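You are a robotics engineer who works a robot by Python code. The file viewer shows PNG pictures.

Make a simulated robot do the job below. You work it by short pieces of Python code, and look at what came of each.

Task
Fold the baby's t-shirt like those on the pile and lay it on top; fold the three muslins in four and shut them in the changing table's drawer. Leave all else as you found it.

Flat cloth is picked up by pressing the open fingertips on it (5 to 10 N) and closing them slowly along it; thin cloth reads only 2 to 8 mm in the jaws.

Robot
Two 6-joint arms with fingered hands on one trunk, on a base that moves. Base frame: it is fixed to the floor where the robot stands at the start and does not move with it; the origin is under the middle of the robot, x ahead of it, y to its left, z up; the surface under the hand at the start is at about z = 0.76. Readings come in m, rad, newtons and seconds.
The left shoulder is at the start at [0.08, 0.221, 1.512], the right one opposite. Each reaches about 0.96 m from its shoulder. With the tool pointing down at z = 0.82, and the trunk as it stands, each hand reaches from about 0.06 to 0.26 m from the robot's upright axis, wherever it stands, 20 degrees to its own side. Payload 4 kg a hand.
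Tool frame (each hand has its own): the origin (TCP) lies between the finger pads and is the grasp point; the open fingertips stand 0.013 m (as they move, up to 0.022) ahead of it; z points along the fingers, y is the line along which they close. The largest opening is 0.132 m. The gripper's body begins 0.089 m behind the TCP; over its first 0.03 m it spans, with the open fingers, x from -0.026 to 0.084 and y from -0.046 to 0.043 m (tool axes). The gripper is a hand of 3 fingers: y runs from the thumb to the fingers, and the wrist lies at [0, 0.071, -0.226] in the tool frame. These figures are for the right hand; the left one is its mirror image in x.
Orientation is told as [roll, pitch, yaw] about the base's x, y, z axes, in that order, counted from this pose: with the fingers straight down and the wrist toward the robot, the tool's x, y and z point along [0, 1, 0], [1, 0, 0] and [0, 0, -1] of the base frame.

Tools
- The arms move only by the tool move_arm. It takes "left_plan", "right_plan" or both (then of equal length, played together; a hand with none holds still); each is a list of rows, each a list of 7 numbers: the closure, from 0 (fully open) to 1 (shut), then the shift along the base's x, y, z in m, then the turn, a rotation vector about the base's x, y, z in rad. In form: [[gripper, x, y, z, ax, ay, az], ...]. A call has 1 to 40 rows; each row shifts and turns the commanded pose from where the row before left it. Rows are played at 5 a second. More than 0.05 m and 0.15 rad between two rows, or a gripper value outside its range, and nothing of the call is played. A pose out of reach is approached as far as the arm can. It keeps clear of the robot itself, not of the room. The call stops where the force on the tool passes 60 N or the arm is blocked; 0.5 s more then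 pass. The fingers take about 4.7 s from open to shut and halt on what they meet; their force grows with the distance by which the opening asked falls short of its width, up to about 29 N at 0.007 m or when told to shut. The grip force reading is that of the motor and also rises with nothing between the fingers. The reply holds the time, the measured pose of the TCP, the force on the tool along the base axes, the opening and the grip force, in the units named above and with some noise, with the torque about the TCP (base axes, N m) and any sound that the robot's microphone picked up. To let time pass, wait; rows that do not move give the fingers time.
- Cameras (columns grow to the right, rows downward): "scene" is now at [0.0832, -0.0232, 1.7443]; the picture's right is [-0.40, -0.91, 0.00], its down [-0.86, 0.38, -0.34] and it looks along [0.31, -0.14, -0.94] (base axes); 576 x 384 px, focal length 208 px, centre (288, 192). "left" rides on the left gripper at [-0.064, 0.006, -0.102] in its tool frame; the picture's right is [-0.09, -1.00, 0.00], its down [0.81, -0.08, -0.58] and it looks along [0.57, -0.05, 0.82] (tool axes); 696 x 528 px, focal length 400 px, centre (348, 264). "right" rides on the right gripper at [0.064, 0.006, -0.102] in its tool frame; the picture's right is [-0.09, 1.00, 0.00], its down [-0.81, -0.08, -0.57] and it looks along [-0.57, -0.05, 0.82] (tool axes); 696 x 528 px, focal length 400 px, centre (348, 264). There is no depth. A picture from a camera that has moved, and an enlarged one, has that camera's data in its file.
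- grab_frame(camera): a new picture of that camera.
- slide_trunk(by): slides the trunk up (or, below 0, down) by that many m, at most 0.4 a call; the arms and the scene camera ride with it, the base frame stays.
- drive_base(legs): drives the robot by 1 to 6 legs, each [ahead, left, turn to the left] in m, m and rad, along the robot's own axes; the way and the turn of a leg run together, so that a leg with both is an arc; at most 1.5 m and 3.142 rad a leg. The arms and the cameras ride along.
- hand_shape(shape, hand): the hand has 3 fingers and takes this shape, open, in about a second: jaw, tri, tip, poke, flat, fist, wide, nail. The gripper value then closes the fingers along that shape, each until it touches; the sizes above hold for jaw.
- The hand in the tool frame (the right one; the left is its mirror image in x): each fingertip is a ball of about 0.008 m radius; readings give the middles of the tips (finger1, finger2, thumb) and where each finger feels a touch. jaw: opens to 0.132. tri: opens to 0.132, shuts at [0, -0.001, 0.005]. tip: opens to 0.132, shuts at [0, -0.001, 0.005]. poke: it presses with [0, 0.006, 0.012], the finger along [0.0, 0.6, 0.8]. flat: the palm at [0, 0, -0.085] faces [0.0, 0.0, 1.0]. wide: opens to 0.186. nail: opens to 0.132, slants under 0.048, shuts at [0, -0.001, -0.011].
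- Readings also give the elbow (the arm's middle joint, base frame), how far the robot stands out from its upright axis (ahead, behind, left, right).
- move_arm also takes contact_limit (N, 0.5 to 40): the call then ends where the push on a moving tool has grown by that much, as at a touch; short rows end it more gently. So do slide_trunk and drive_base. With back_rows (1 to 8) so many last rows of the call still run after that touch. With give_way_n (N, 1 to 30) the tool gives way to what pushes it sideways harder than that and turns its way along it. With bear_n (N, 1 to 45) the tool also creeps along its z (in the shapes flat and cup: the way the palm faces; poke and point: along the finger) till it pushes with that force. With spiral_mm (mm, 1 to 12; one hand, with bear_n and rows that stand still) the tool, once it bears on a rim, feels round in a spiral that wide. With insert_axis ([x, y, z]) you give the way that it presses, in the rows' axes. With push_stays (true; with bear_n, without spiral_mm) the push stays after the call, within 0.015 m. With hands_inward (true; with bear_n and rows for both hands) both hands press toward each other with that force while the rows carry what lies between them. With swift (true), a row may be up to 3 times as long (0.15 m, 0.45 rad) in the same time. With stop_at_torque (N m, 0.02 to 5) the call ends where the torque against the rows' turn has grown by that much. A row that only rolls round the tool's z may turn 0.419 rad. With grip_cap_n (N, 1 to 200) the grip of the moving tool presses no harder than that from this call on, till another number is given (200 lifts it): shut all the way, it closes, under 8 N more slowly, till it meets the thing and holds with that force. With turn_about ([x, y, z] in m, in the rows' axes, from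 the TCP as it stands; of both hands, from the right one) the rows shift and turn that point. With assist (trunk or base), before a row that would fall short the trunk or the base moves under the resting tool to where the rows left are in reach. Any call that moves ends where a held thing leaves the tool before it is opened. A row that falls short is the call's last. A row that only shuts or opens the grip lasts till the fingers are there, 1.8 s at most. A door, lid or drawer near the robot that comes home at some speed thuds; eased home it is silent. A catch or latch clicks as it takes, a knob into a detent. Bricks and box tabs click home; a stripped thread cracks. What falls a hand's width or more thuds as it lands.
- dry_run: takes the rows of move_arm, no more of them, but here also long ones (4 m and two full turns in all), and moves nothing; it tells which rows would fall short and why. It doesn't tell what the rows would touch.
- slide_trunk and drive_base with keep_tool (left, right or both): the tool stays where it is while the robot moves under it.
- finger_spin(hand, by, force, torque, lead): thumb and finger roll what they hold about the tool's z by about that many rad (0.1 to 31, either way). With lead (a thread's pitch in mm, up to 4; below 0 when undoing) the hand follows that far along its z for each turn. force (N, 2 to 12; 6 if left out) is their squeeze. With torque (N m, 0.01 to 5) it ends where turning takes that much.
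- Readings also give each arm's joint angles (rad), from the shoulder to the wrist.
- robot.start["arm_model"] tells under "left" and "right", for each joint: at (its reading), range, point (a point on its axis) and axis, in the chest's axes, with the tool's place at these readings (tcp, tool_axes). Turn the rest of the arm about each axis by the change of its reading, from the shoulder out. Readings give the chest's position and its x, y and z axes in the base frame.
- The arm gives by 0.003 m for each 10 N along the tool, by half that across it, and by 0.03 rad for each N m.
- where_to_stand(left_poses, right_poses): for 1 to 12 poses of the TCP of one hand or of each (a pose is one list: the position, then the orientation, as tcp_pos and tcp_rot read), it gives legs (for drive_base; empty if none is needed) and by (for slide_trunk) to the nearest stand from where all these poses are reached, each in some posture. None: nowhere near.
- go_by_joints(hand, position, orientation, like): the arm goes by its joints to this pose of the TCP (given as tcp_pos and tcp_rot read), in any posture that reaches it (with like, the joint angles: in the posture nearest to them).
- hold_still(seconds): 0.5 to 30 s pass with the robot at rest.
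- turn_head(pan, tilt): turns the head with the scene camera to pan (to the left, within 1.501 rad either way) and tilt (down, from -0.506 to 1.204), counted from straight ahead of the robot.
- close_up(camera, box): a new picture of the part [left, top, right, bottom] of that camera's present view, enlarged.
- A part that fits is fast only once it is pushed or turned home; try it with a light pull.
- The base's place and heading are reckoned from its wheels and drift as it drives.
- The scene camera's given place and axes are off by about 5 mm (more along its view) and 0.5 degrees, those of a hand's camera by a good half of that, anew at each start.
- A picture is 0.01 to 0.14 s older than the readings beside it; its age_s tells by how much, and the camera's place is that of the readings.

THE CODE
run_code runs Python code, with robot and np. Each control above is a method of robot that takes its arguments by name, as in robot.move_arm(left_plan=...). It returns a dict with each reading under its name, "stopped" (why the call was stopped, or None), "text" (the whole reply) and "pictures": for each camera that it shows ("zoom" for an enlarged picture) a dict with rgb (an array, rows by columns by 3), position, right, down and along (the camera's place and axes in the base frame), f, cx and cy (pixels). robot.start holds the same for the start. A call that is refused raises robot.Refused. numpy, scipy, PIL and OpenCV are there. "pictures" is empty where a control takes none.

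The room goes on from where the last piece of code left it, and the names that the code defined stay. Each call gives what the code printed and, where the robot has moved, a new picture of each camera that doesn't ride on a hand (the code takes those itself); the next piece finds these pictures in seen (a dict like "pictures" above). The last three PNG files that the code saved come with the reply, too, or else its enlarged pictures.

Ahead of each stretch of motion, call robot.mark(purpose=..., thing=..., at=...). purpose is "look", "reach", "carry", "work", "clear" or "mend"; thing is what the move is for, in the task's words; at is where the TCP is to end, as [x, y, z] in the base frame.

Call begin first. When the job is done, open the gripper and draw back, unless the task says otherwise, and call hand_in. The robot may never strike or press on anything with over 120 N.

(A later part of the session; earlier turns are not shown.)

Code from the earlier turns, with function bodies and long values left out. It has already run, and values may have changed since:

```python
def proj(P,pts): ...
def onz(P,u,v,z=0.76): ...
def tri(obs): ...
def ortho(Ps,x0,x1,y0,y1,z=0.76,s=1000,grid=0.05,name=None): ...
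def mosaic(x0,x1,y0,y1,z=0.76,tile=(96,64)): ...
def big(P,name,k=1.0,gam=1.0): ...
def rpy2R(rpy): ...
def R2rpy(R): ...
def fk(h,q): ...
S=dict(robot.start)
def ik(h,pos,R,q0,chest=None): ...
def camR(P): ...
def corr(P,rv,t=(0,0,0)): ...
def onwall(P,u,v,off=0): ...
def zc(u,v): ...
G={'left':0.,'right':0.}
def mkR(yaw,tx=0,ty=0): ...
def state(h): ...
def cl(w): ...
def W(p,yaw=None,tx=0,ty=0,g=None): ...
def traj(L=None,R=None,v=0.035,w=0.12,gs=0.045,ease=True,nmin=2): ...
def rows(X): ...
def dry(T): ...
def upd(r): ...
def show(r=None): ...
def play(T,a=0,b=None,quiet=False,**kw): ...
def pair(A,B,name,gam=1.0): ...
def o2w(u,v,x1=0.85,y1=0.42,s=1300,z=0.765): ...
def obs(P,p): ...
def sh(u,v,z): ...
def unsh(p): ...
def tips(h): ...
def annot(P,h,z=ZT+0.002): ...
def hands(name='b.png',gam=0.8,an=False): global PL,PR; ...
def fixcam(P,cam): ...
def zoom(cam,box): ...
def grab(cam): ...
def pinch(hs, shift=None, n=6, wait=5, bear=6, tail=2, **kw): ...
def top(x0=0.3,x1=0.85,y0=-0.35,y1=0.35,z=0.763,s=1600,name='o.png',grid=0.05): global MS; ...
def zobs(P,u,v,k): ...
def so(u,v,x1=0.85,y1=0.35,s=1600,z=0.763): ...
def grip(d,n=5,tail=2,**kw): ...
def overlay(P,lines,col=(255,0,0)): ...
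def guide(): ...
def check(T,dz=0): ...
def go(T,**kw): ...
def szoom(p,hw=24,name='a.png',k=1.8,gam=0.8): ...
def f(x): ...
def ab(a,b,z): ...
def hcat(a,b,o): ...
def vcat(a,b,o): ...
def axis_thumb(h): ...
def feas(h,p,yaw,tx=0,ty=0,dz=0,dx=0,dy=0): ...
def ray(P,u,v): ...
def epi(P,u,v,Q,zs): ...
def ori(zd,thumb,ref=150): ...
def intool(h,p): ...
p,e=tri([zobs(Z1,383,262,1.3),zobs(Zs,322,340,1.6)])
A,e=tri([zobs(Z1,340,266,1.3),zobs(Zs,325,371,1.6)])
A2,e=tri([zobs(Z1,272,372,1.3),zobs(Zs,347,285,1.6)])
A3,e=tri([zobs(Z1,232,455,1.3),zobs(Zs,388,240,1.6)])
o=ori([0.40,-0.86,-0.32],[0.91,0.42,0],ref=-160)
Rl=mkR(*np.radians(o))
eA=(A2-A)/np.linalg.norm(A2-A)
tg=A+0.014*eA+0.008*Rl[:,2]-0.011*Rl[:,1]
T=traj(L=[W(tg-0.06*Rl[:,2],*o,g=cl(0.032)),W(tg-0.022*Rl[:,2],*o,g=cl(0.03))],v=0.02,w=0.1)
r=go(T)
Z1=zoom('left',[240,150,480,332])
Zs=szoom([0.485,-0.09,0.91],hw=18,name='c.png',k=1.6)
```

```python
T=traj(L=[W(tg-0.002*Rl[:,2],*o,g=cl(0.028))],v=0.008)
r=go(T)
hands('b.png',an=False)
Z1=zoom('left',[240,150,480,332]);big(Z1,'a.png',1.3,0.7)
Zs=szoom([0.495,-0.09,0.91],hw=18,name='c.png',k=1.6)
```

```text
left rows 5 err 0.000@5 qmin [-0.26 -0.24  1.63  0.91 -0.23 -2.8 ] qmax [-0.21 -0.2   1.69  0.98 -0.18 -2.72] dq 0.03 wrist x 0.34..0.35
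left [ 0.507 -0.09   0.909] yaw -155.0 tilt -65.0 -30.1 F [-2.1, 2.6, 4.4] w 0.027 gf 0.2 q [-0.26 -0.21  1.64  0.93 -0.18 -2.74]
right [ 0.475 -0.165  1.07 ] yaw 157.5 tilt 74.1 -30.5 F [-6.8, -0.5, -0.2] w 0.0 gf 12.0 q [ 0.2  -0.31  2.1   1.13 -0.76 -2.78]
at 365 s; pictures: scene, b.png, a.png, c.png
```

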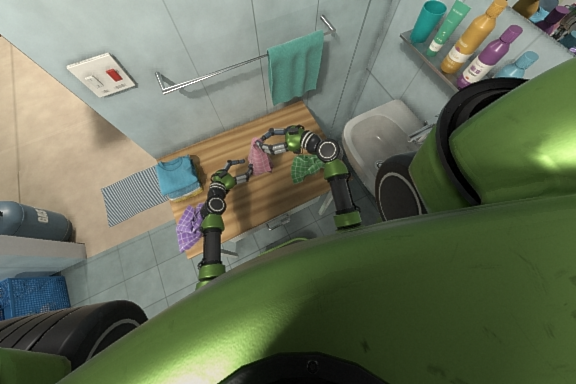

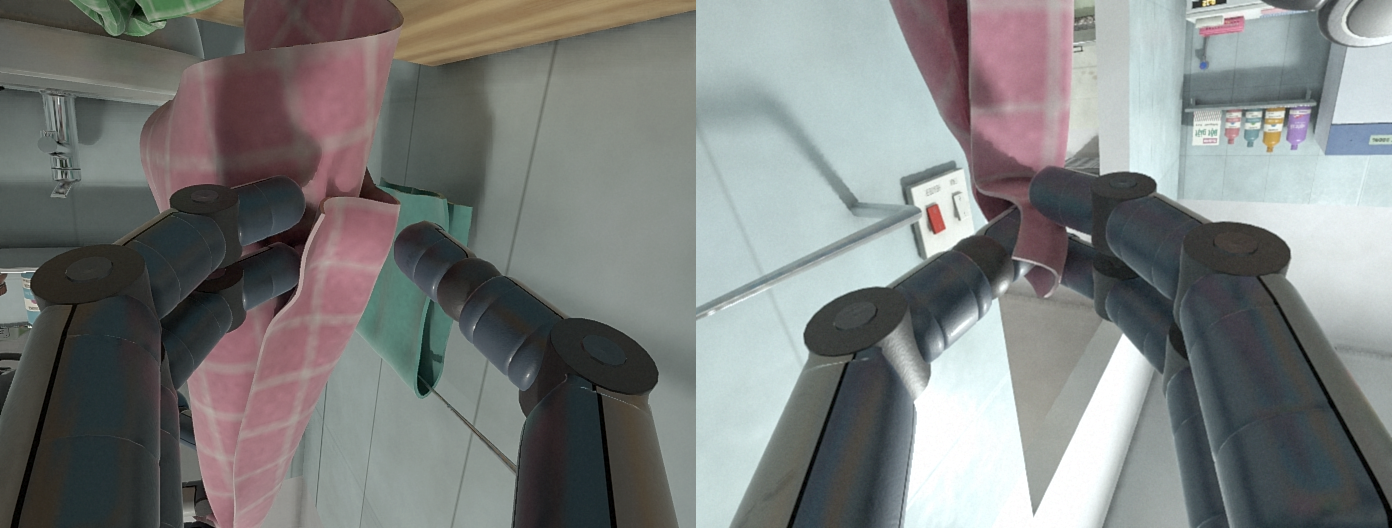

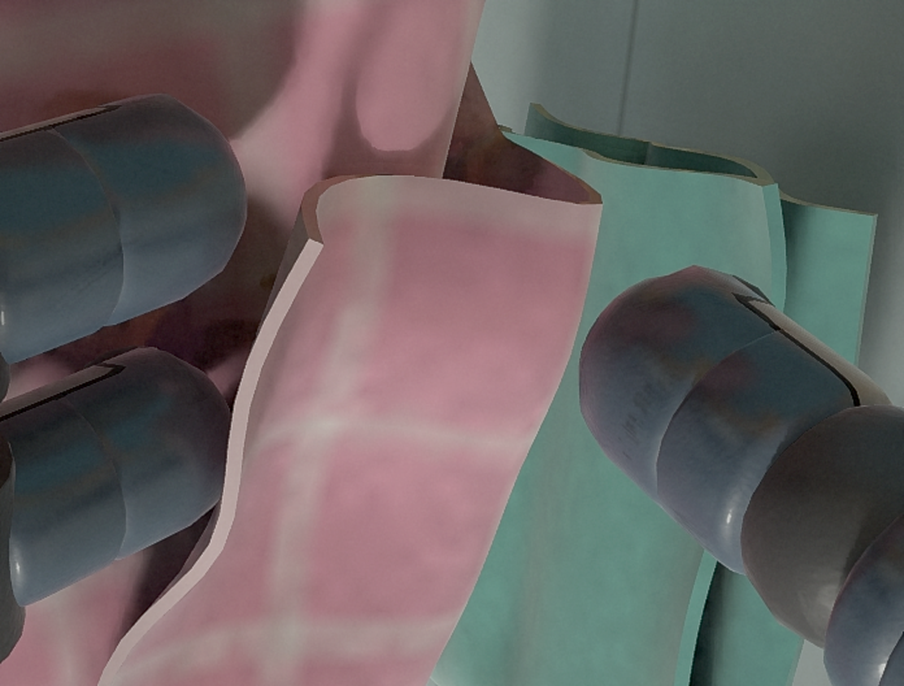

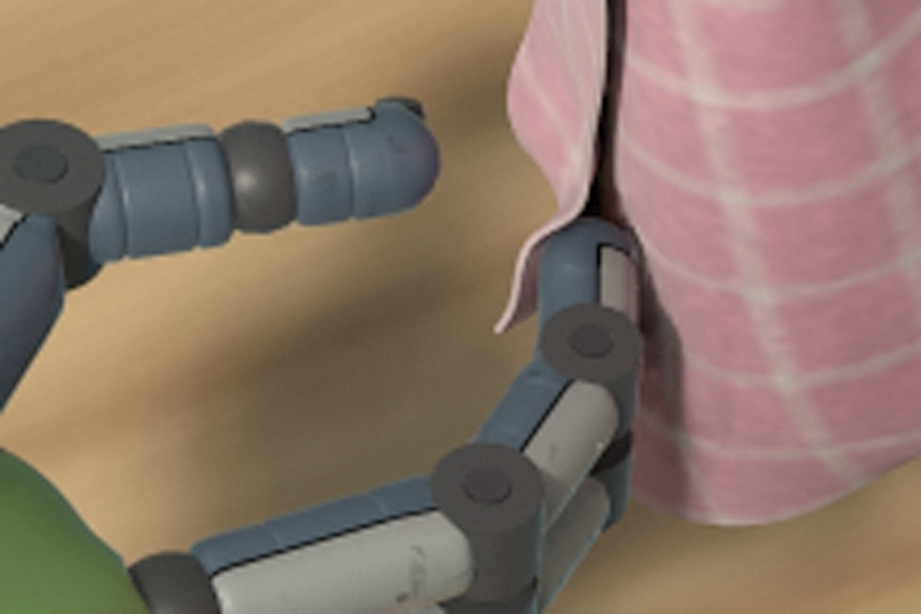

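```python
robot.mark(purpose='work',thing='pink muslin, take the left corner',at=(tg+0.006*Rl[:,0]).tolist())
d=0.006*Rl[:,0]+0.004*Rl[:,2]+0.004*Rl[:,1]
r=robot.move_arm(left_plan=[[0.82,*map(float,d*0.6),0,0,0],[0.88,*map(float,d*0.4),0,0,0],[1,0,0,0,0,0,0],[1,0,0,0,0,0,0],[1,0,0,0,0,0,0]],grip_cap_n=12);G['left']=1.0;upd(r);show(r);print(S['left_fingertips'])
hands('b.png',an=False)
Z1=zoom('left',[240,150,480,332]);big(Z1,'a.png',1.3,0.7)
Zs=szoom([0.495,-0.09,0.91],hw=18,name='c.png',k=1.6)
```

```text
left [ 0.506 -0.097  0.914] yaw -155.0 tilt -65.0 -30.1 F [-1.7, 3.3, 4.5] w 0.0 gf 12.0 q [-0.28 -0.21  1.65  0.79 -0.17 -2.59]
right [ 0.475 -0.165  1.07 ] yaw 157.5 tilt 74.1 -30.5 F [-6.7, -0.4, -0.2] w 0.0 gf 11.6 q [ 0.2  -0.31  2.1   1.13 -0.76 -2.78]
[[-0.0127, 0.0024, 0.0062], [0.0126, 0.0046, 0.0064], [-0.0001, -0.0072, 0.0059]]
at 368 s; pictures: scene, b.png, a.png, c.png
```

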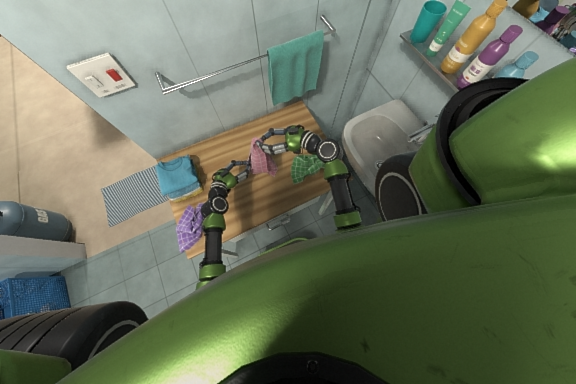

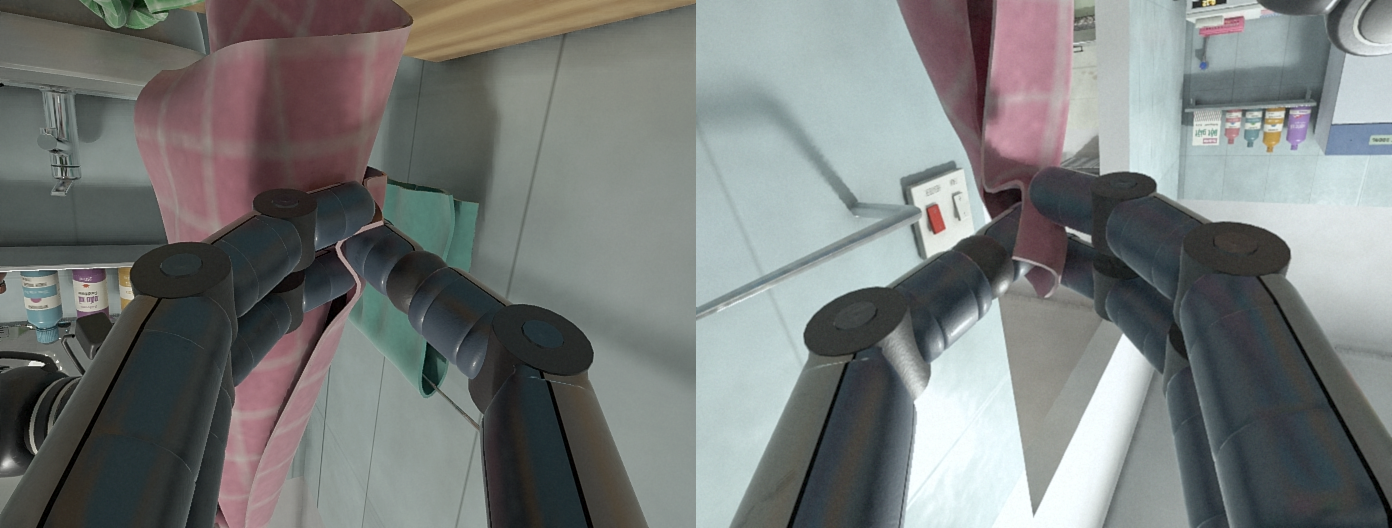

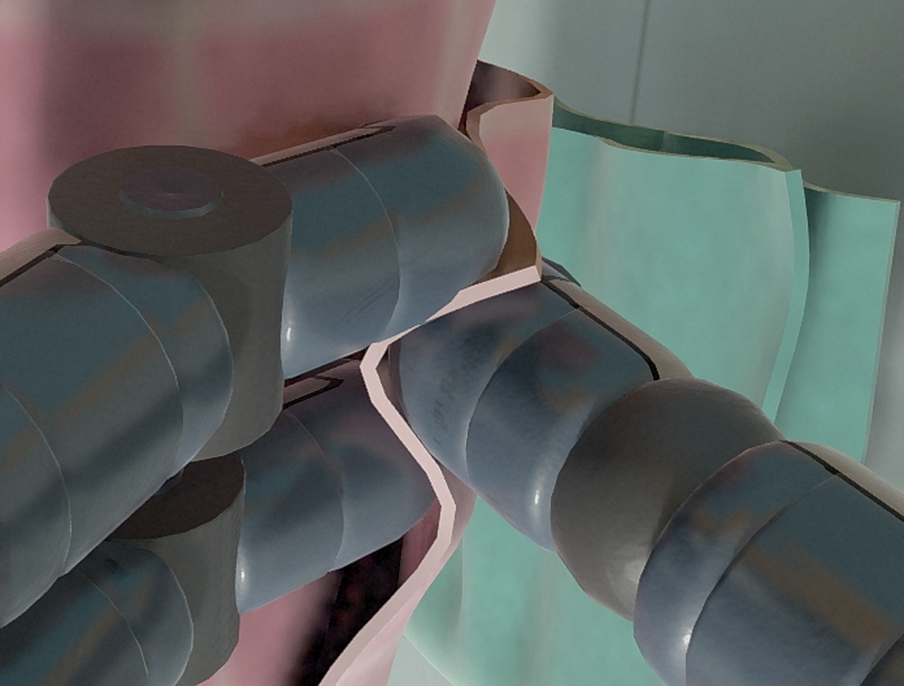

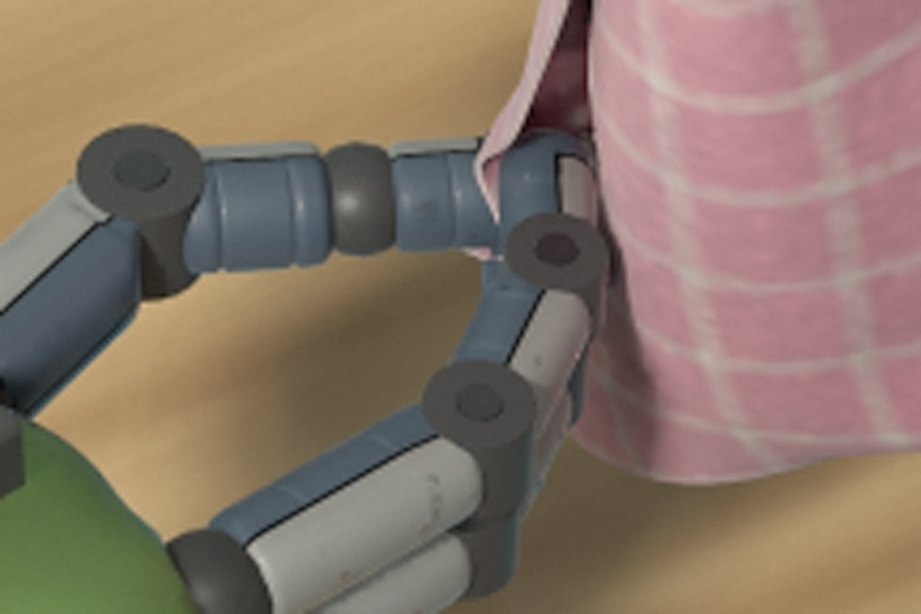

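```python
robot.mark(purpose='work',thing='pink muslin, spread it between both hands',at=[0.51,-0.11,1.045])
Lw=[W((0.505,-0.05,0.945),-160,-48,-22),W((0.508,-0.018,0.995),-168,-25,-11),W((0.51,-0.01,1.045),-176)]
Rw=[W((0.485,-0.18,1.068),160,52,-21),W((0.498,-0.2,1.058),165,26,-10),W((0.512,-0.208,1.05),172)]
T=traj(L=Lw,R=Rw,v=0.025,w=0.11)
print(np.linalg.norm(T['left'][:,:3]-T['right'][:,:3],axis=1).round(3))
dry(T);r=go(T)
hands('b.png')
Zs=szoom([0.51,-0.11,0.92],hw=42,name='c.png',k=1.8)
```

```text
[0.173 0.173 0.174 0.176 0.178 0.181 0.183 0.186 0.19  0.192 0.193 0.195 0.196 0.197 0.198 0.198]
every row is in reach
left fingertips at the last pose, as now bent (base frame): [[0.507, 0.002, 1.039], [0.506, -0.022, 1.039], [0.516, -0.01, 1.04]]
right fingertips at the last pose, as now bent (base frame): [[0.506, -0.22, 1.044], [0.509, -0.196, 1.043], [0.517, -0.209, 1.045]]
left rows 15 err 0.000@0 qmin [-0.42 -0.22  1.65 -0.31 -1.62 -2.77] qmax [-0.21  0.22  2.1   0.79 -0.17 -2.33] dq 0.16 wrist x 0.35..0.44
right rows 15 err 0.000@15 qmin [-0.25 -0.31  2.09 -0.24 -1.62 -2.86] qmax [ 0.2   0.18  2.27  1.13 -0.76 -2.55] dq 0.15 wrist x 0.33..0.44
left [ 0.51  -0.01   1.045] yaw -176.0 tilt 0.1 0.0 F [0.8, 0.2, -0.1] w 0.0 gf 12.3 q [-0.42  0.21  2.05 -0.31 -1.62 -2.77]
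right [ 0.512 -0.208  1.05 ] yaw 172.2 tilt 0.3 0.1 F [-0.2, -0.1, 0.9] w 0.0 gf 12.2 q [-0.25  0.18  2.11 -0.23 -1.63 -2.86]
at 374 s; pictures: scene, b.png, c.png
```

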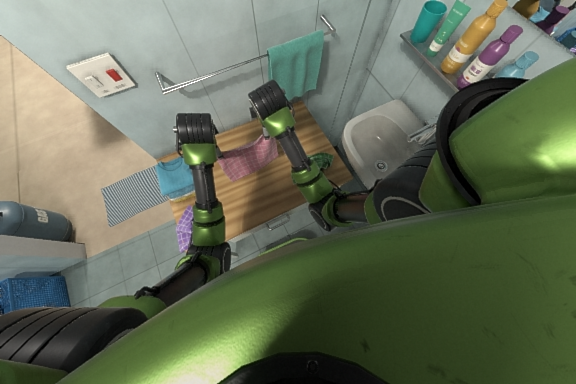

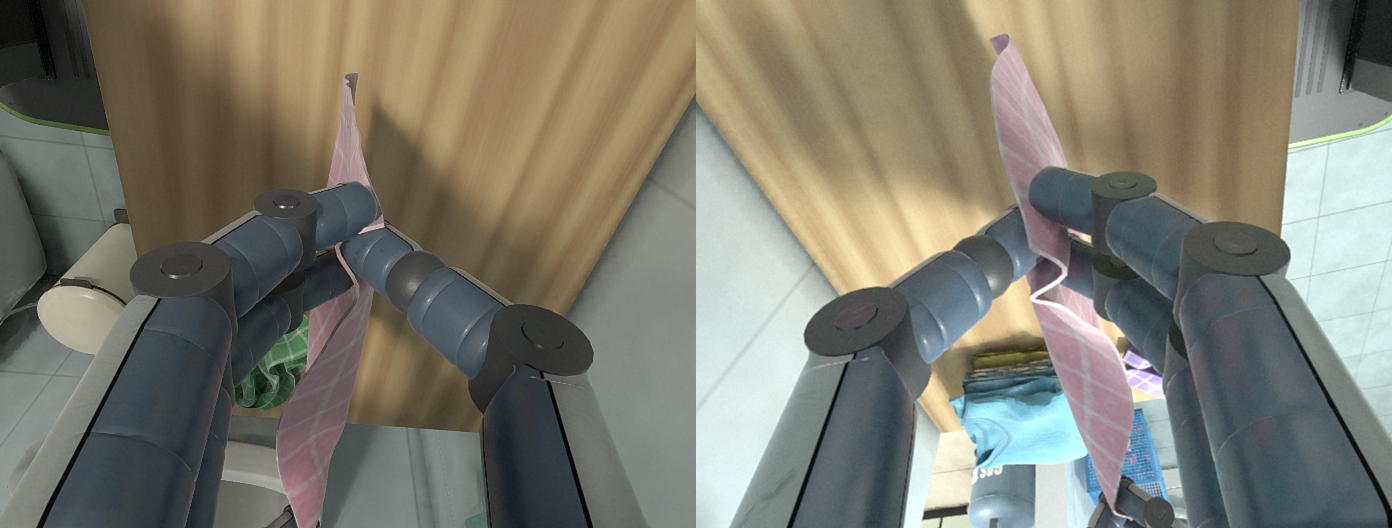

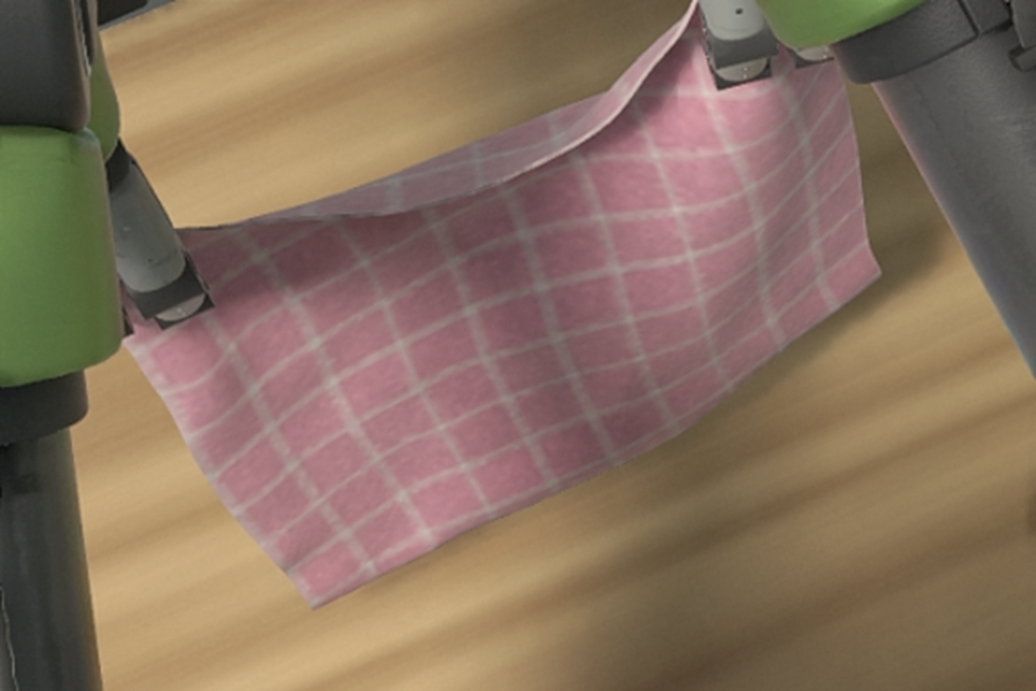

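```python
robot.mark(purpose='work',thing='pink muslin, lay the lower half for the first fold',at=[0.335,-0.11,0.855])
pts=[(0.495,1.005),(0.468,0.972),(0.43,0.937),(0.38,0.893),(0.335,0.856)]
T=traj(L=[W((x,-0.006,z),-180) for x,z in pts],R=[W((x+0.002,-0.212,z+0.004),174) for x,z in pts],v=0.022)
r=go(T)
hands('b.png')
top(0.25,0.65,-0.35,0.12,0.763,2000,'o.png')
```

```text
left rows 14 err 0.000@2 qmin [-0.67 -0.35  2.03 -0.46 -1.62 -2.8 ] qmax [-0.41  0.22  2.07 -0.26 -1.16 -2.4 ] dq 0.05 wrist x 0.26..0.44
right rows 14 err 0.000@12 qmin [-0.41 -0.44  2.1  -0.36 -1.62 -2.87] qmax [-0.24  0.18  2.14 -0.21 -1.07 -2.56] dq 0.06 wrist x 0.27..0.44
left [ 0.334 -0.006  0.856] yaw -180.1 tilt -0.0 -0.3 F [1.0, -0.6, 0.8] w 0.0 gf 12.7 q [-0.68 -0.36  2.05 -0.46 -1.15 -2.39]
right [ 0.337 -0.212  0.861] yaw 173.7 tilt -0.2 -0.2 F [0.6, 0.5, 0.7] w 0.0 gf 11.8 q [-0.42 -0.44  2.12 -0.38 -1.08 -2.54]
at 377 s; pictures: scene, b.png, o.png
```

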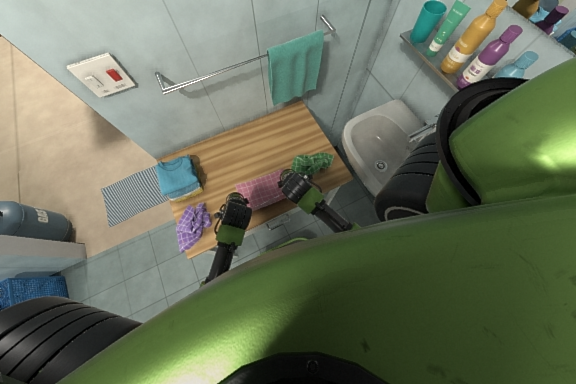

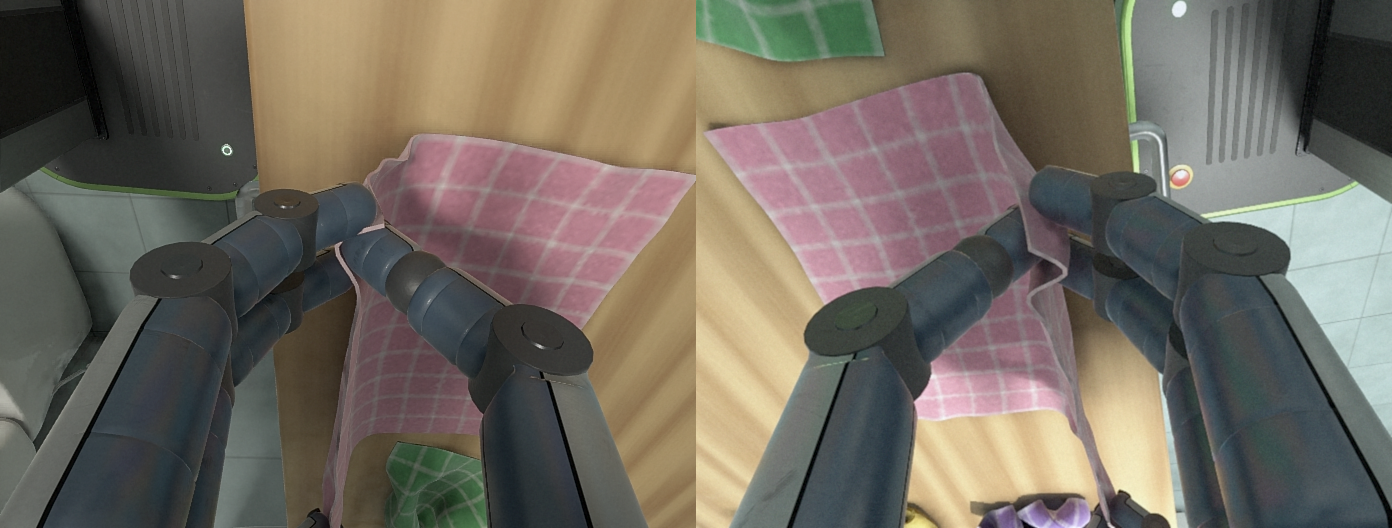

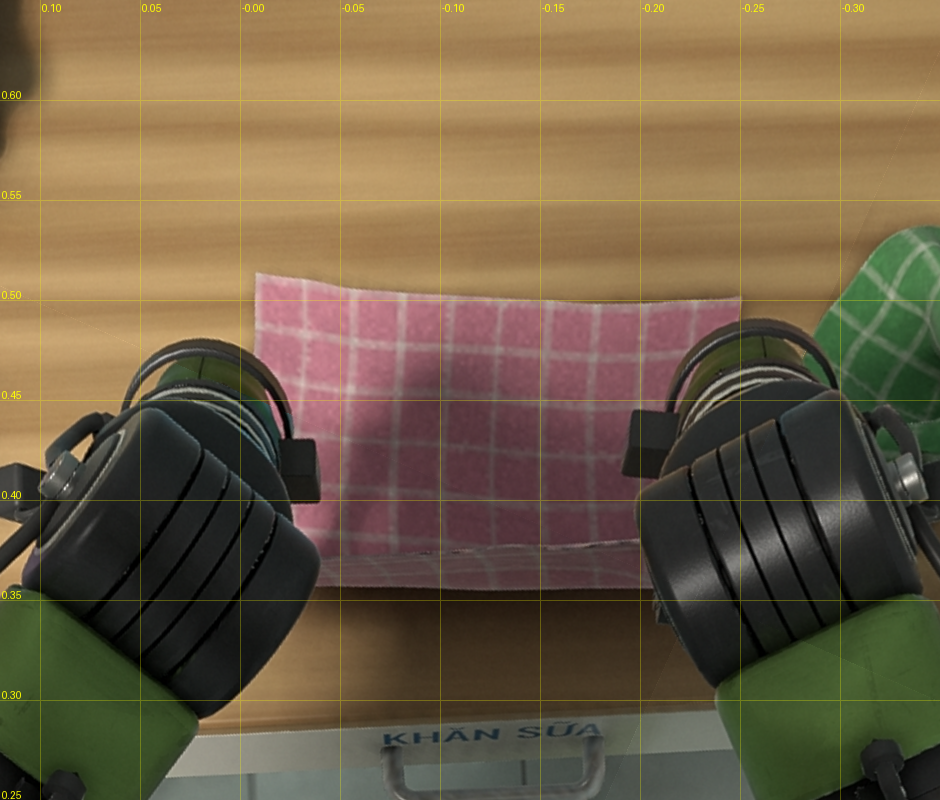

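```python
robot.mark(purpose='work',thing='pink muslin, first fold',at=[0.487,-0.13,0.79])
T=traj(L=[W((0.385,-0.012,0.866),-180,ty=8),W((0.44,-0.02,0.845),-180,ty=20),W((0.478,-0.025,0.812),-180,ty=30),W((0.494,-0.026,0.788),-180,ty=33)],
       R=[W((0.383,-0.218,0.866),173,ty=8),W((0.432,-0.226,0.843),172,ty=20),W((0.464,-0.231,0.812),171,ty=30),W((0.479,-0.232,0.789),170,ty=33)],v=0.022,w=0.09)
r=go(T)
hands('b.png')
top(0.3,0.65,-0.32,0.06,0.77,2400,'o.png')
```

```text
left rows 11 err 0.000@6 qmin [-0.67 -0.35  0.94 -0.46 -1.39 -2.78] qmax [-0.34  0.43  2.05 -0.04 -1.15 -2.39] dq 0.18 wrist x 0.26..0.56
right rows 11 err 0.000@7 qmin [-0.41 -0.44  1.14 -0.37 -1.42 -2.85] qmax [-0.15  0.3   2.12 -0.13 -1.08 -2.55] dq 0.15 wrist x 0.27..0.54
left [ 0.494 -0.026  0.788] yaw -180.1 tilt 0.2 33.1 F [0.1, 0.1, 1.3] w 0.0 gf 11.5 q [-0.34  0.43  0.96 -0.04 -1.28 -2.78]
right [ 0.479 -0.232  0.789] yaw 170.3 tilt -0.1 32.9 F [0.2, -0.5, 0.4] w 0.0 gf 12.2 q [-0.16  0.3   1.16 -0.13 -1.36 -2.83]
at 380 s; pictures: scene, b.png, o.png
```

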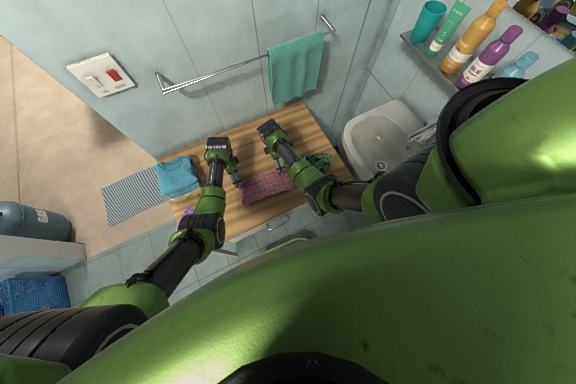

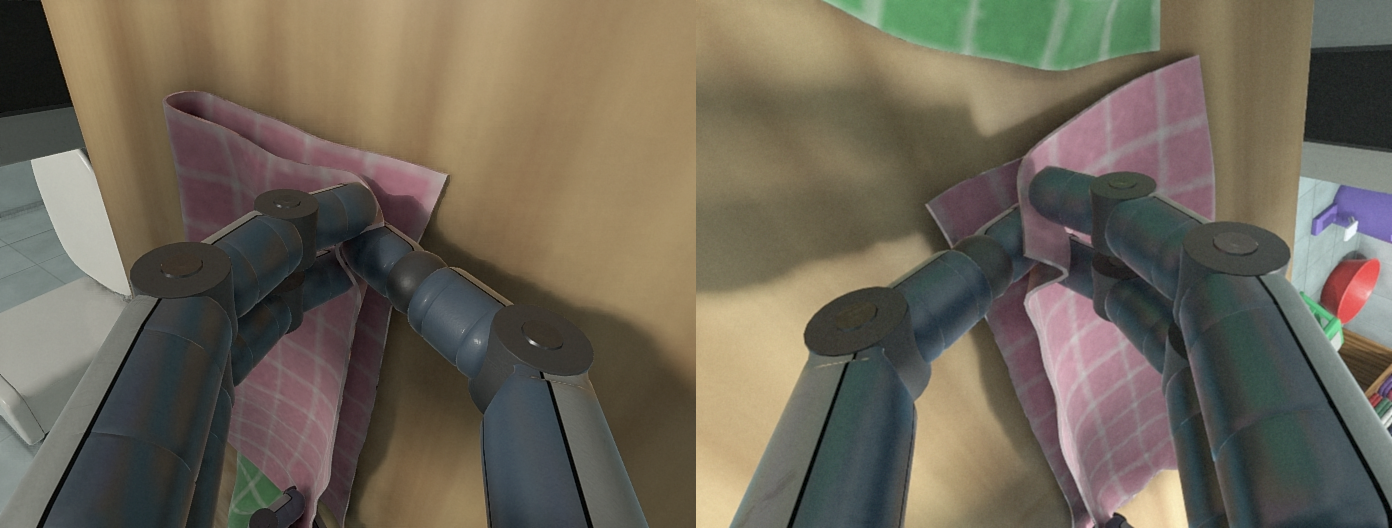

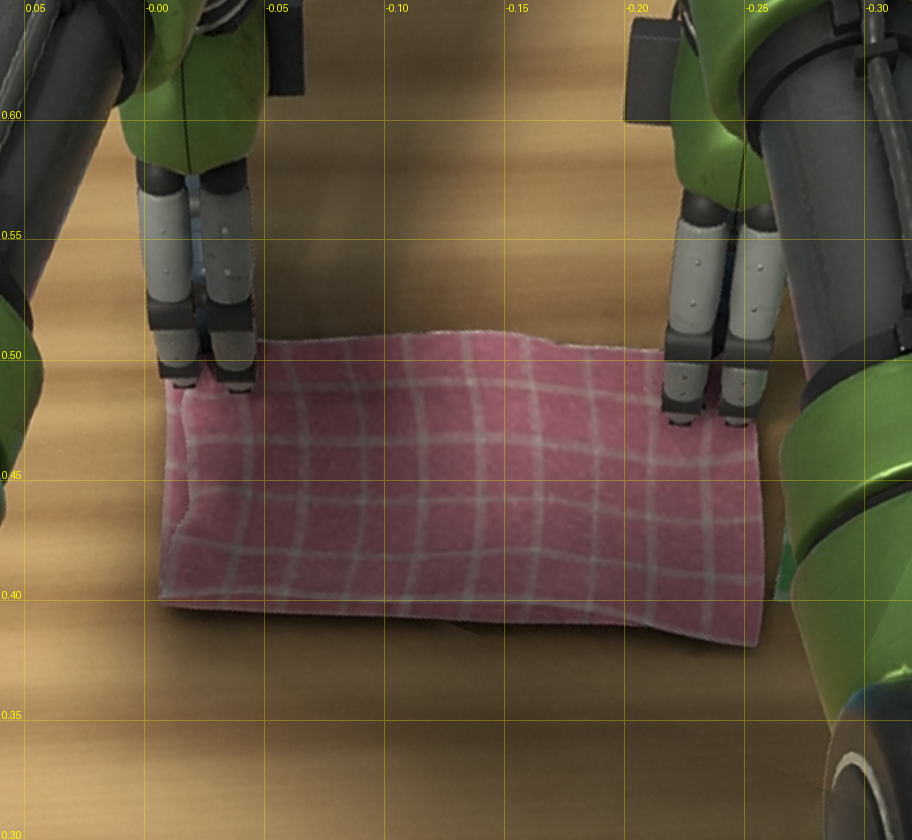

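```python
robot.mark(purpose='clear',thing='pink muslin',at=[0.52,-0.13,0.84])
T=traj(L=[W((0.498,-0.025,0.789),-180,ty=33,g=cl(0.014)),W((0.514,-0.024,0.793),-180,ty=31,g=cl(0.018)),W((0.526,-0.02,0.812),-180,ty=24),W((0.525,-0.012,0.845),-180,ty=14)],
       R=[W((0.483,-0.232,0.790),170,ty=33,g=cl(0.014)),W((0.501,-0.232,0.794),170,ty=31,g=cl(0.018)),W((0.515,-0.23,0.813),168,ty=24),W((0.515,-0.225,0.85),162,ty=14)],v=0.018,w=0.08,gs=0.035)
r=go(T)
hands('b.png')
top(0.3,0.65,-0.32,0.06,0.77,2400,'o.png')
```

```text
left rows 11 err 0.000@4 qmin [-0.35  0.24  0.92 -0.16 -1.27 -2.79] qmax [-0.33  0.46  1.42 -0.04 -1.24 -2.77] dq 0.13 wrist x 0.51..0.57
right rows 11 err 0.000@4 qmin [-0.2   0.17  1.12 -0.29 -1.35 -2.84] qmax [-0.15  0.33  1.52 -0.13 -1.31 -2.64] dq 0.10 wrist x 0.51..0.56
left [ 0.525 -0.012  0.845] yaw -180.2 tilt -0.2 14.0 F [0.5, 0.8, 0.5] w 0.0177 gf 0.1 q [-0.34  0.24  1.43 -0.15 -1.24 -2.77]
right [ 0.515 -0.225  0.849] yaw 161.9 tilt -0.0 14.3 F [0.2, 0.0, -0.6] w 0.0188 gf 0.1 q [-0.2   0.18  1.52 -0.29 -1.33 -2.64]
at 383 s; pictures: scene, b.png, o.png
```

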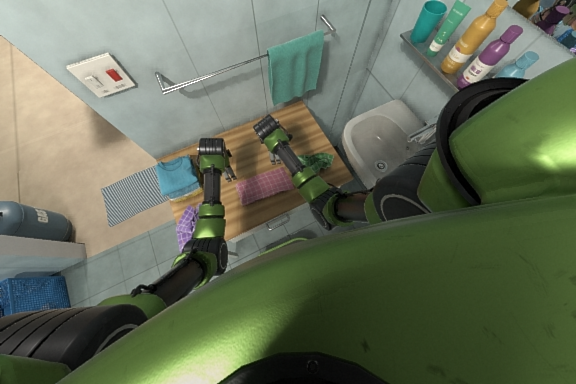

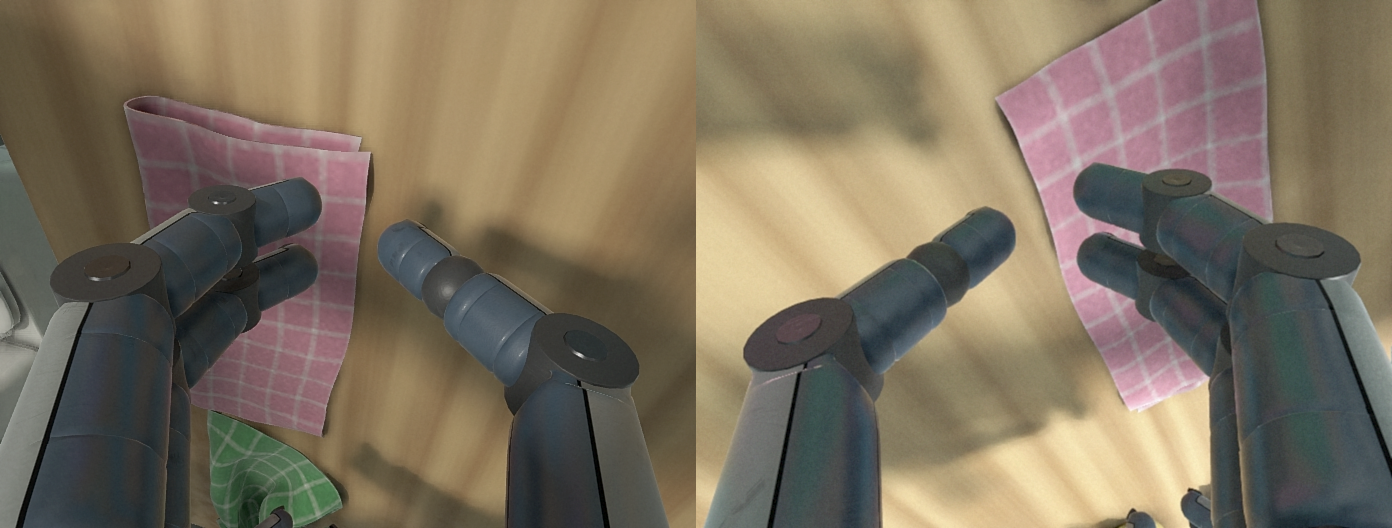

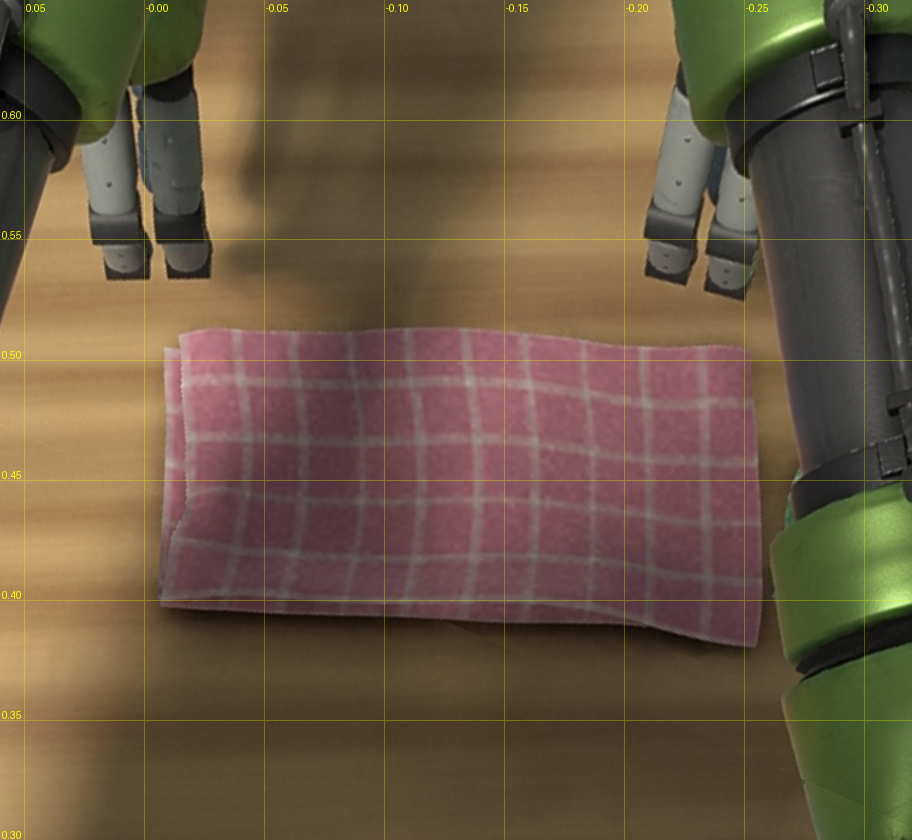

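```python
for dz in (0,-0.1):
  for z in (0.775,0.90):
    print(dz,z,'%.3f %s'%feas('right',(0.451,-0.132,z),88,dz=dz),'tilt -y: %.3f %s'%feas('right',(0.451,-0.132,z),88,tx=25,dz=dz))
print('handle, left hand')
for dx in (-0.2,-0.28):
 for dz in (0,-0.15,-0.25):
  for ty in (0,-30,-60):
    print(dx,dz,ty,'shut %.3f %s'%feas('left',(0.264,-0.125,0.681),-177,ty=ty,dz=dz,dx=dx,dy=0.07),'open %.3f %s'%feas('left',(0.05,-0.135,0.681),-177,ty=ty,dz=dz,dx=dx,dy=0.07))
print('drawer, right hand')
for dx in (-0.2,-0.28):
 for dz in (0,-0.15,-0.25):
  for (y,z,tx) in ((0.0,0.80,0),(0.0,0.76,20),(-0.1,0.67,40),(-0.25,0.67,40)):
    print(dx,dz,y,z,tx,'%.3f %s'%feas('right',(0.18,y,z),93,tx=tx,dz=dz,dx=dx,dy=0.07))
```

```text
0 0.775 0.000 [-0.54  0.21  1.23 -0.59 -1.82 -1.04] tilt -y: 0.000 [-0.32  0.08  1.42 -0.24 -1.6  -1.22]
0 0.9 0.029 [-0.52  0.16  1.62 -0.67 -2.01 -1.27] tilt -y: 0.000 [-0.32  0.08  1.78 -0.26 -1.96 -1.31]
-0.1 0.775 0.014 [-0.53  0.17  1.55 -0.65 -2.01 -1.23] tilt -y: 0.000 [-0.32  0.07  1.72 -0.25 -1.89 -1.29]
-0.1 0.9 0.085 [-0.48  0.13  1.86 -0.73 -2.01 -1.46] tilt -y: 0.053 [-0.3   0.07  1.99 -0.25 -2.01 -1.38]
handle, left hand
-0.2 0 0 shut 0.000 [-0.82  0.53  0.42 -0.91 -0.68 -1.61] open 0.000 [-1.27  0.1   1.08 -0.77 -1.12 -1.49]
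-0.2 0 -30 shut 0.008 [-1.    0.5   0.21 -1.74 -0.95 -0.73] open 0.000 [-1.55  0.21  0.69 -1.28 -1.37 -0.9 ]
-0.2 0 -60 shut 0.071 [-1.09  0.4   0.21 -2.02 -1.34 -0.49] open 0.060 [-1.69  0.37  0.21 -1.52 -1.68 -0.52]
-0.2 -0.15 0 shut 0.000 [-0.82  0.26  1.32 -0.57 -1.16 -2.15] open 0.000 [-1.27 -0.01  1.67 -0.68 -1.48 -1.81]
-0.2 -0.15 -30 shut 0.000 [-1.    0.11  1.33 -1.24 -1.03 -1.6 ] open 0.000 [-1.55 -0.04  1.5  -1.22 -1.55 -1.44]
-0.2 -0.15 -60 shut 0.000 [-1.13  0.18  0.89 -1.93 -1.31 -0.94] open 0.000 [-1.7   0.1   0.99 -1.65 -1.8  -1.07]
-0.2 -0.25 0 shut 0.000 [-0.82  0.28  1.59 -0.52 -1.4  -2.3 ] open 0.000 [-1.27  0.02  1.93 -0.68 -1.71 -1.99]
-0.2 -0.25 -30 shut 0.000 [-1.    0.09  1.65 -1.1  -1.15 -1.91] open 0.000 [-1.55 -0.06  1.81 -1.23 -1.65 -1.71]
-0.2 -0.25 -60 shut 0.000 [-1.13  0.04  1.39 -1.82 -1.2  -1.3 ] open 0.000 [-1.7  -0.02  1.46 -1.72 -1.76 -1.42]
-0.28 0 0 shut 0.033 [-0.7   0.67  0.21 -1.02 -0.53 -1.57] open 0.000 [-1.08  0.2   0.95 -0.78 -0.98 -1.61]
-0.28 0 -30 shut 0.033 [-0.84  0.55  0.21 -1.84 -0.81 -0.75] open 0.000 [-1.33  0.25  0.63 -1.42 -1.2  -0.92]
-0.28 0 -60 shut 0.089 [-0.91  0.45  0.21 -2.17 -1.2  -0.47] open 0.060 [-1.46  0.37  0.21 -1.71 -1.56 -0.52]
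-0.28 -0.15 0 shut 0.000 [-0.71  0.45  1.05 -0.55 -1.02 -2.2 ] open 0.000 [-1.08  0.07  1.57 -0.64 -1.35 -1.96]
-0.28 -0.15 -30 shut 0.000 [-0.85  0.26  1.14 -1.26 -0.88 -1.6 ] open 0.000 [-1.33 -0.01  1.47 -1.24 -1.34 -1.51]
-0.28 -0.15 -60 shut 0.000 [-0.96  0.34  0.66 -2.06 -1.21 -0.81] open 0.000 [-1.48  0.1   1.   -1.75 -1.61 -1.05]
-0.28 -0.25 0 shut 0.000 [-0.71  0.44  1.36 -0.48 -1.28 -2.36] open 0.000 [-1.08  0.1   1.83 -0.62 -1.59 -2.13]
-0.28 -0.25 -30 shut 0.000 [-0.85  0.22  1.49 -1.05 -1.   -1.95] open 0.000 [-1.33 -0.03  1.78 -1.19 -1.45 -1.79]
-0.28 -0.25 -60 shut 0.000 [-0.96  0.16  1.25 -1.88 -1.05 -1.22] open 0.000 [-1.48 -0.03  1.47 -1.75 -1.55 -1.38]
drawer, right hand
-0.2 0 0.0 0.8 0 0.000 [-0.76  0.12  1.41 -0.56 -1.97 -0.98]
-0.2 0 0.0 0.76 20 0.000 [-0.6  -0.    1.48 -0.31 -1.64 -1.02]
-0.2 0 -0.1 0.67 40 0.000 [-0.1  -0.06  1.2  -0.   -1.11 -1.51]
-0.2 0 -0.25 0.67 40 0.000 [ 0.36  0.    1.13  0.01 -1.1  -1.99]
-0.2 -0.15 0.0 0.8 0 0.082 [-0.69  0.03  1.85 -0.65 -2.01 -1.25]
-0.2 -0.15 0.0 0.76 20 0.012 [-0.59 -0.02  1.91 -0.34 -2.01 -1.16]
-0.2 -0.15 -0.1 0.67 40 0.000 [-0.1  -0.19  1.78 -0.   -1.57 -1.52]
-0.2 -0.15 -0.25 0.67 40 0.000 [ 0.36 -0.13  1.73  0.01 -1.57 -1.98]
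-0.2 -0.25 0.0 0.8 0 0.135 [-0.66  0.01  2.08 -0.73 -2.01 -1.44]
-0.2 -0.25 0.0 0.76 20 0.073 [-0.55 -0.06  2.13 -0.34 -2.01 -1.25]
-0.2 -0.25 -0.1 0.67 40 0.000 [-0.1  -0.17  2.06 -0.   -1.86 -1.52]
-0.2 -0.25 -0.25 0.67 40 0.000 [ 0.36 -0.11  2.01  0.01 -1.86 -1.98]
-0.28 0 0.0 0.8 0 0.000 [-0.65  0.31  1.17 -0.59 -1.86 -1.04]
-0.28 0 0.0 0.76 20 0.000 [-0.5   0.19  1.24 -0.32 -1.57 -1.1 ]
-0.28 0 -0.1 0.67 40 0.000 [-0.08  0.18  0.91 -0.   -1.06 -1.53]
-0.28 0 -0.25 0.67 40 0.000 [ 0.29  0.24  0.82  0.01 -1.03 -1.92]
-0.28 -0.15 0.0 0.8 0 0.055 [-0.61  0.26  1.59 -0.68 -2.01 -1.32]
-0.28 -0.15 0.0 0.76 20 0.000 [-0.5   0.18  1.69 -0.35 -1.99 -1.25]
-0.28 -0.15 -0.1 0.67 40 0.000 [-0.08  0.03  1.57 -0.   -1.56 -1.54]
-0.28 -0.15 -0.25 0.67 40 0.000 [ 0.29  0.07  1.51  0.01 -1.56 -1.91]
-0.28 -0.25 0.0 0.8 0 0.110 [-0.59  0.25  1.81 -0.77 -2.01 -1.52]
-0.28 -0.25 0.0 0.76 20 0.060 [-0.47  0.17  1.89 -0.36 -2.01 -1.35]
-0.28 -0.25 -0.1 0.67 40 0.000 [-0.08  0.04  1.84 -0.   -1.85 -1.54]
-0.28 -0.25 -0.25 0.67 40 0.000 [ 0.29  0.09  1.79  0.01 -1.84 -1.91]
at 383 s; pictures: none, as the robot has not moved
```

```python
robot.mark(purpose='reach',thing='pink muslin, middle of the halved strip',at=[0.451,-0.132,0.78])
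g=cl(0.072)
T=traj(R=[W((0.485,-0.18,0.845),125,tx=-0.4,ty=6,g=cl(0.045)),W((0.454,-0.137,0.815),93,tx=-0.8,g=g),W((0.451,-0.132,0.787),88,tx=-0.8,g=g)],
       L=[W((0.48,0.04,0.875),-176,ty=7),W((0.42,0.075,0.89),-174,ty=0),W((0.39,0.08,0.89),-173,ty=-3)],v=0.025,w=0.11)
dry(T);r=go(T)
print(tips('right').round(4))
r=robot.move_arm(right_plan=[[G['right'],0,0,0,0,0,0]]*6,bear_n=7,push_stays=True);t0=S['right_ft_torque'];upd(r);show(r);print(t0,S['right_ft_torque'],tips('right').round(3))
hands('b.png')
```

```text
every row is in reach
left fingertips at the last pose, as now bent (base frame): [[0.372, 0.09, 0.884], [0.375, 0.066, 0.884], [0.408, 0.082, 0.887]]
right fingertips at the last pose, as now bent (base frame): [[0.44, -0.115, 0.782], [0.464, -0.116, 0.782], [0.45, -0.15, 0.784]]
left rows 15 err 0.000@0 qmin [-0.35 -0.34  1.42 -0.33 -1.27 -2.77] qmax [-0.28  0.24  2.13 -0.16 -1.11 -2.65] dq 0.07 wrist x 0.31..0.51
right rows 15 err 0.000@13 qmin [-0.55  0.14  1.27 -0.69 -1.88 -2.64] qmax [-0.2   0.21  1.54 -0.29 -1.33 -1.05] dq 0.13 wrist x 0.45..0.51
left [0.39 0.08 0.89] yaw -173.0 tilt -0.0 -3.1 F [1.0, -0.4, 0.3] w 0.0177 gf 0.1 q [-0.32 -0.35  2.13 -0.33 -1.1  -2.65]
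right [ 0.451 -0.132  0.788] yaw 87.9 tilt -0.8 -0.1 F [-0.1, -0.2, 0.4] w 0.0708 gf 0.1 q [-0.55  0.2   1.27 -0.61 -1.86 -1.05]
[[ 0.44  -0.088  0.782]
 [ 0.464 -0.089  0.782]
 [ 0.45  -0.176  0.784]]
left [0.39 0.08 0.89] yaw -172.9 tilt 0.1 -3.0 F [1.0, -0.6, 0.3] w 0.0177 gf 0.0 q [-0.32 -0.35  2.13 -0.33 -1.11 -2.65]
right [ 0.451 -0.132  0.776] yaw 88.0 tilt -0.8 -0.1 F [-0.4, -0.6, 2.7] w 0.0705 gf 0.1 q [-0.55  0.21  1.23 -0.6  -1.83 -1.03]
[0.01, -0.04, 0.0] [0.08, -0.01, 0.01] [[ 0.44  -0.087  0.77 ]
 [ 0.464 -0.089  0.77 ]
 [ 0.45  -0.176  0.773]]
at 388 s; pictures: scene, b.png
```

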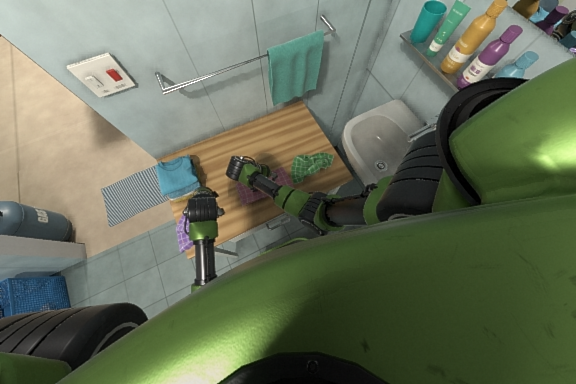

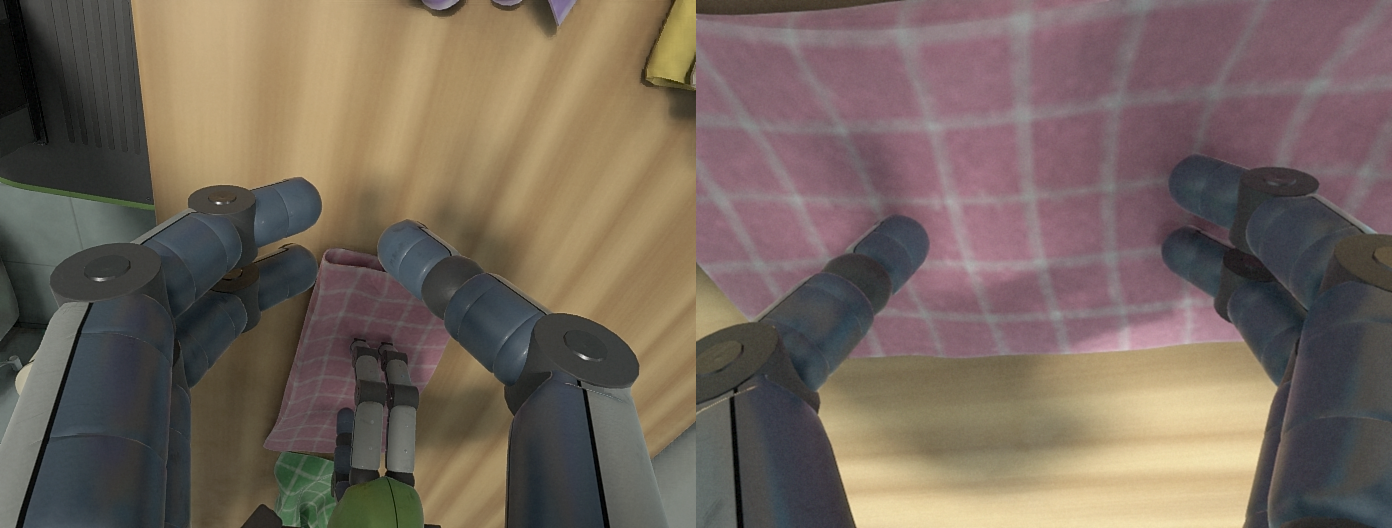

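```python
robot.mark(purpose='work',thing='pink muslin, pinch the middle for the second fold',at=[0.451,-0.132,0.775])
r=robot.move_arm(right_plan=[[G['right'],0,0,0,0.013,0,0]]*2+[[G['right'],0,0,0,0,0,0]]*4,bear_n=7,push_stays=True);upd(r);show(r);print(S['right_ft_torque'],tips('right').round(4))
```

```text
left [0.39 0.08 0.89] yaw -172.9 tilt -0.0 -3.1 F [0.8, -0.3, 0.3] w 0.0177 gf 0.0 q [-0.32 -0.35  2.13 -0.33 -1.11 -2.65]
right [ 0.451 -0.132  0.775] yaw 88.1 tilt 0.3 -0.1 F [0.0, -0.8, 7.7] w 0.0722 gf 0.1 q [-0.54  0.21  1.24 -0.59 -1.82 -1.04]
[0.06, 0.05, -0.02] [[ 0.441 -0.088  0.77 ]
 [ 0.464 -0.088  0.77 ]
 [ 0.45  -0.177  0.77 ]]
at 389 s; pictures: scene
```

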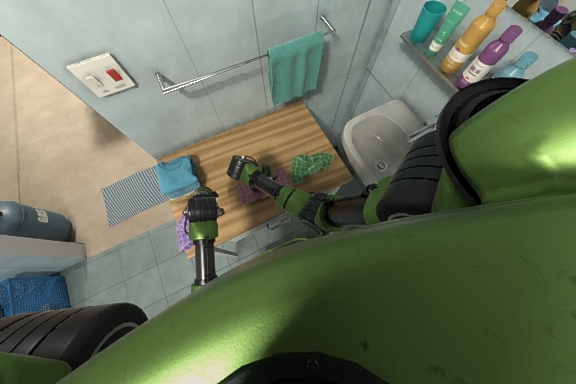

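```python
r=robot.move_arm(right_plan=[[cl(0.05),0,0,0,0.002,0,0],[cl(0.03),0,0,0,0,0,0]],bear_n=7,push_stays=True);G['right']=cl(0.03);upd(r);show(r);print(S['right_ft_torque'],tips('right').round(4))
hands('b.png')
Z1=zoom('left',[250,230,470,470]);big(Z1,'a.png',1.2,0.8)
```

```text
left [0.39 0.08 0.89] yaw -172.9 tilt -0.0 -3.0 F [0.8, -0.5, 0.0] w 0.0177 gf 0.1 q [-0.32 -0.35  2.13 -0.33 -1.11 -2.65]
right [ 0.451 -0.131  0.774] yaw 88.1 tilt 0.5 -0.1 F [0.2, 0.0, 2.5] w 0.0351 gf 12.7 q [-0.54  0.21  1.23 -0.58 -1.81 -1.04]
[0.09, 0.04, -0.01] [[ 0.439 -0.109  0.772]
 [ 0.464 -0.11   0.771]
 [ 0.45  -0.151  0.772]]
at 391 s; pictures: scene, b.png, a.png
```

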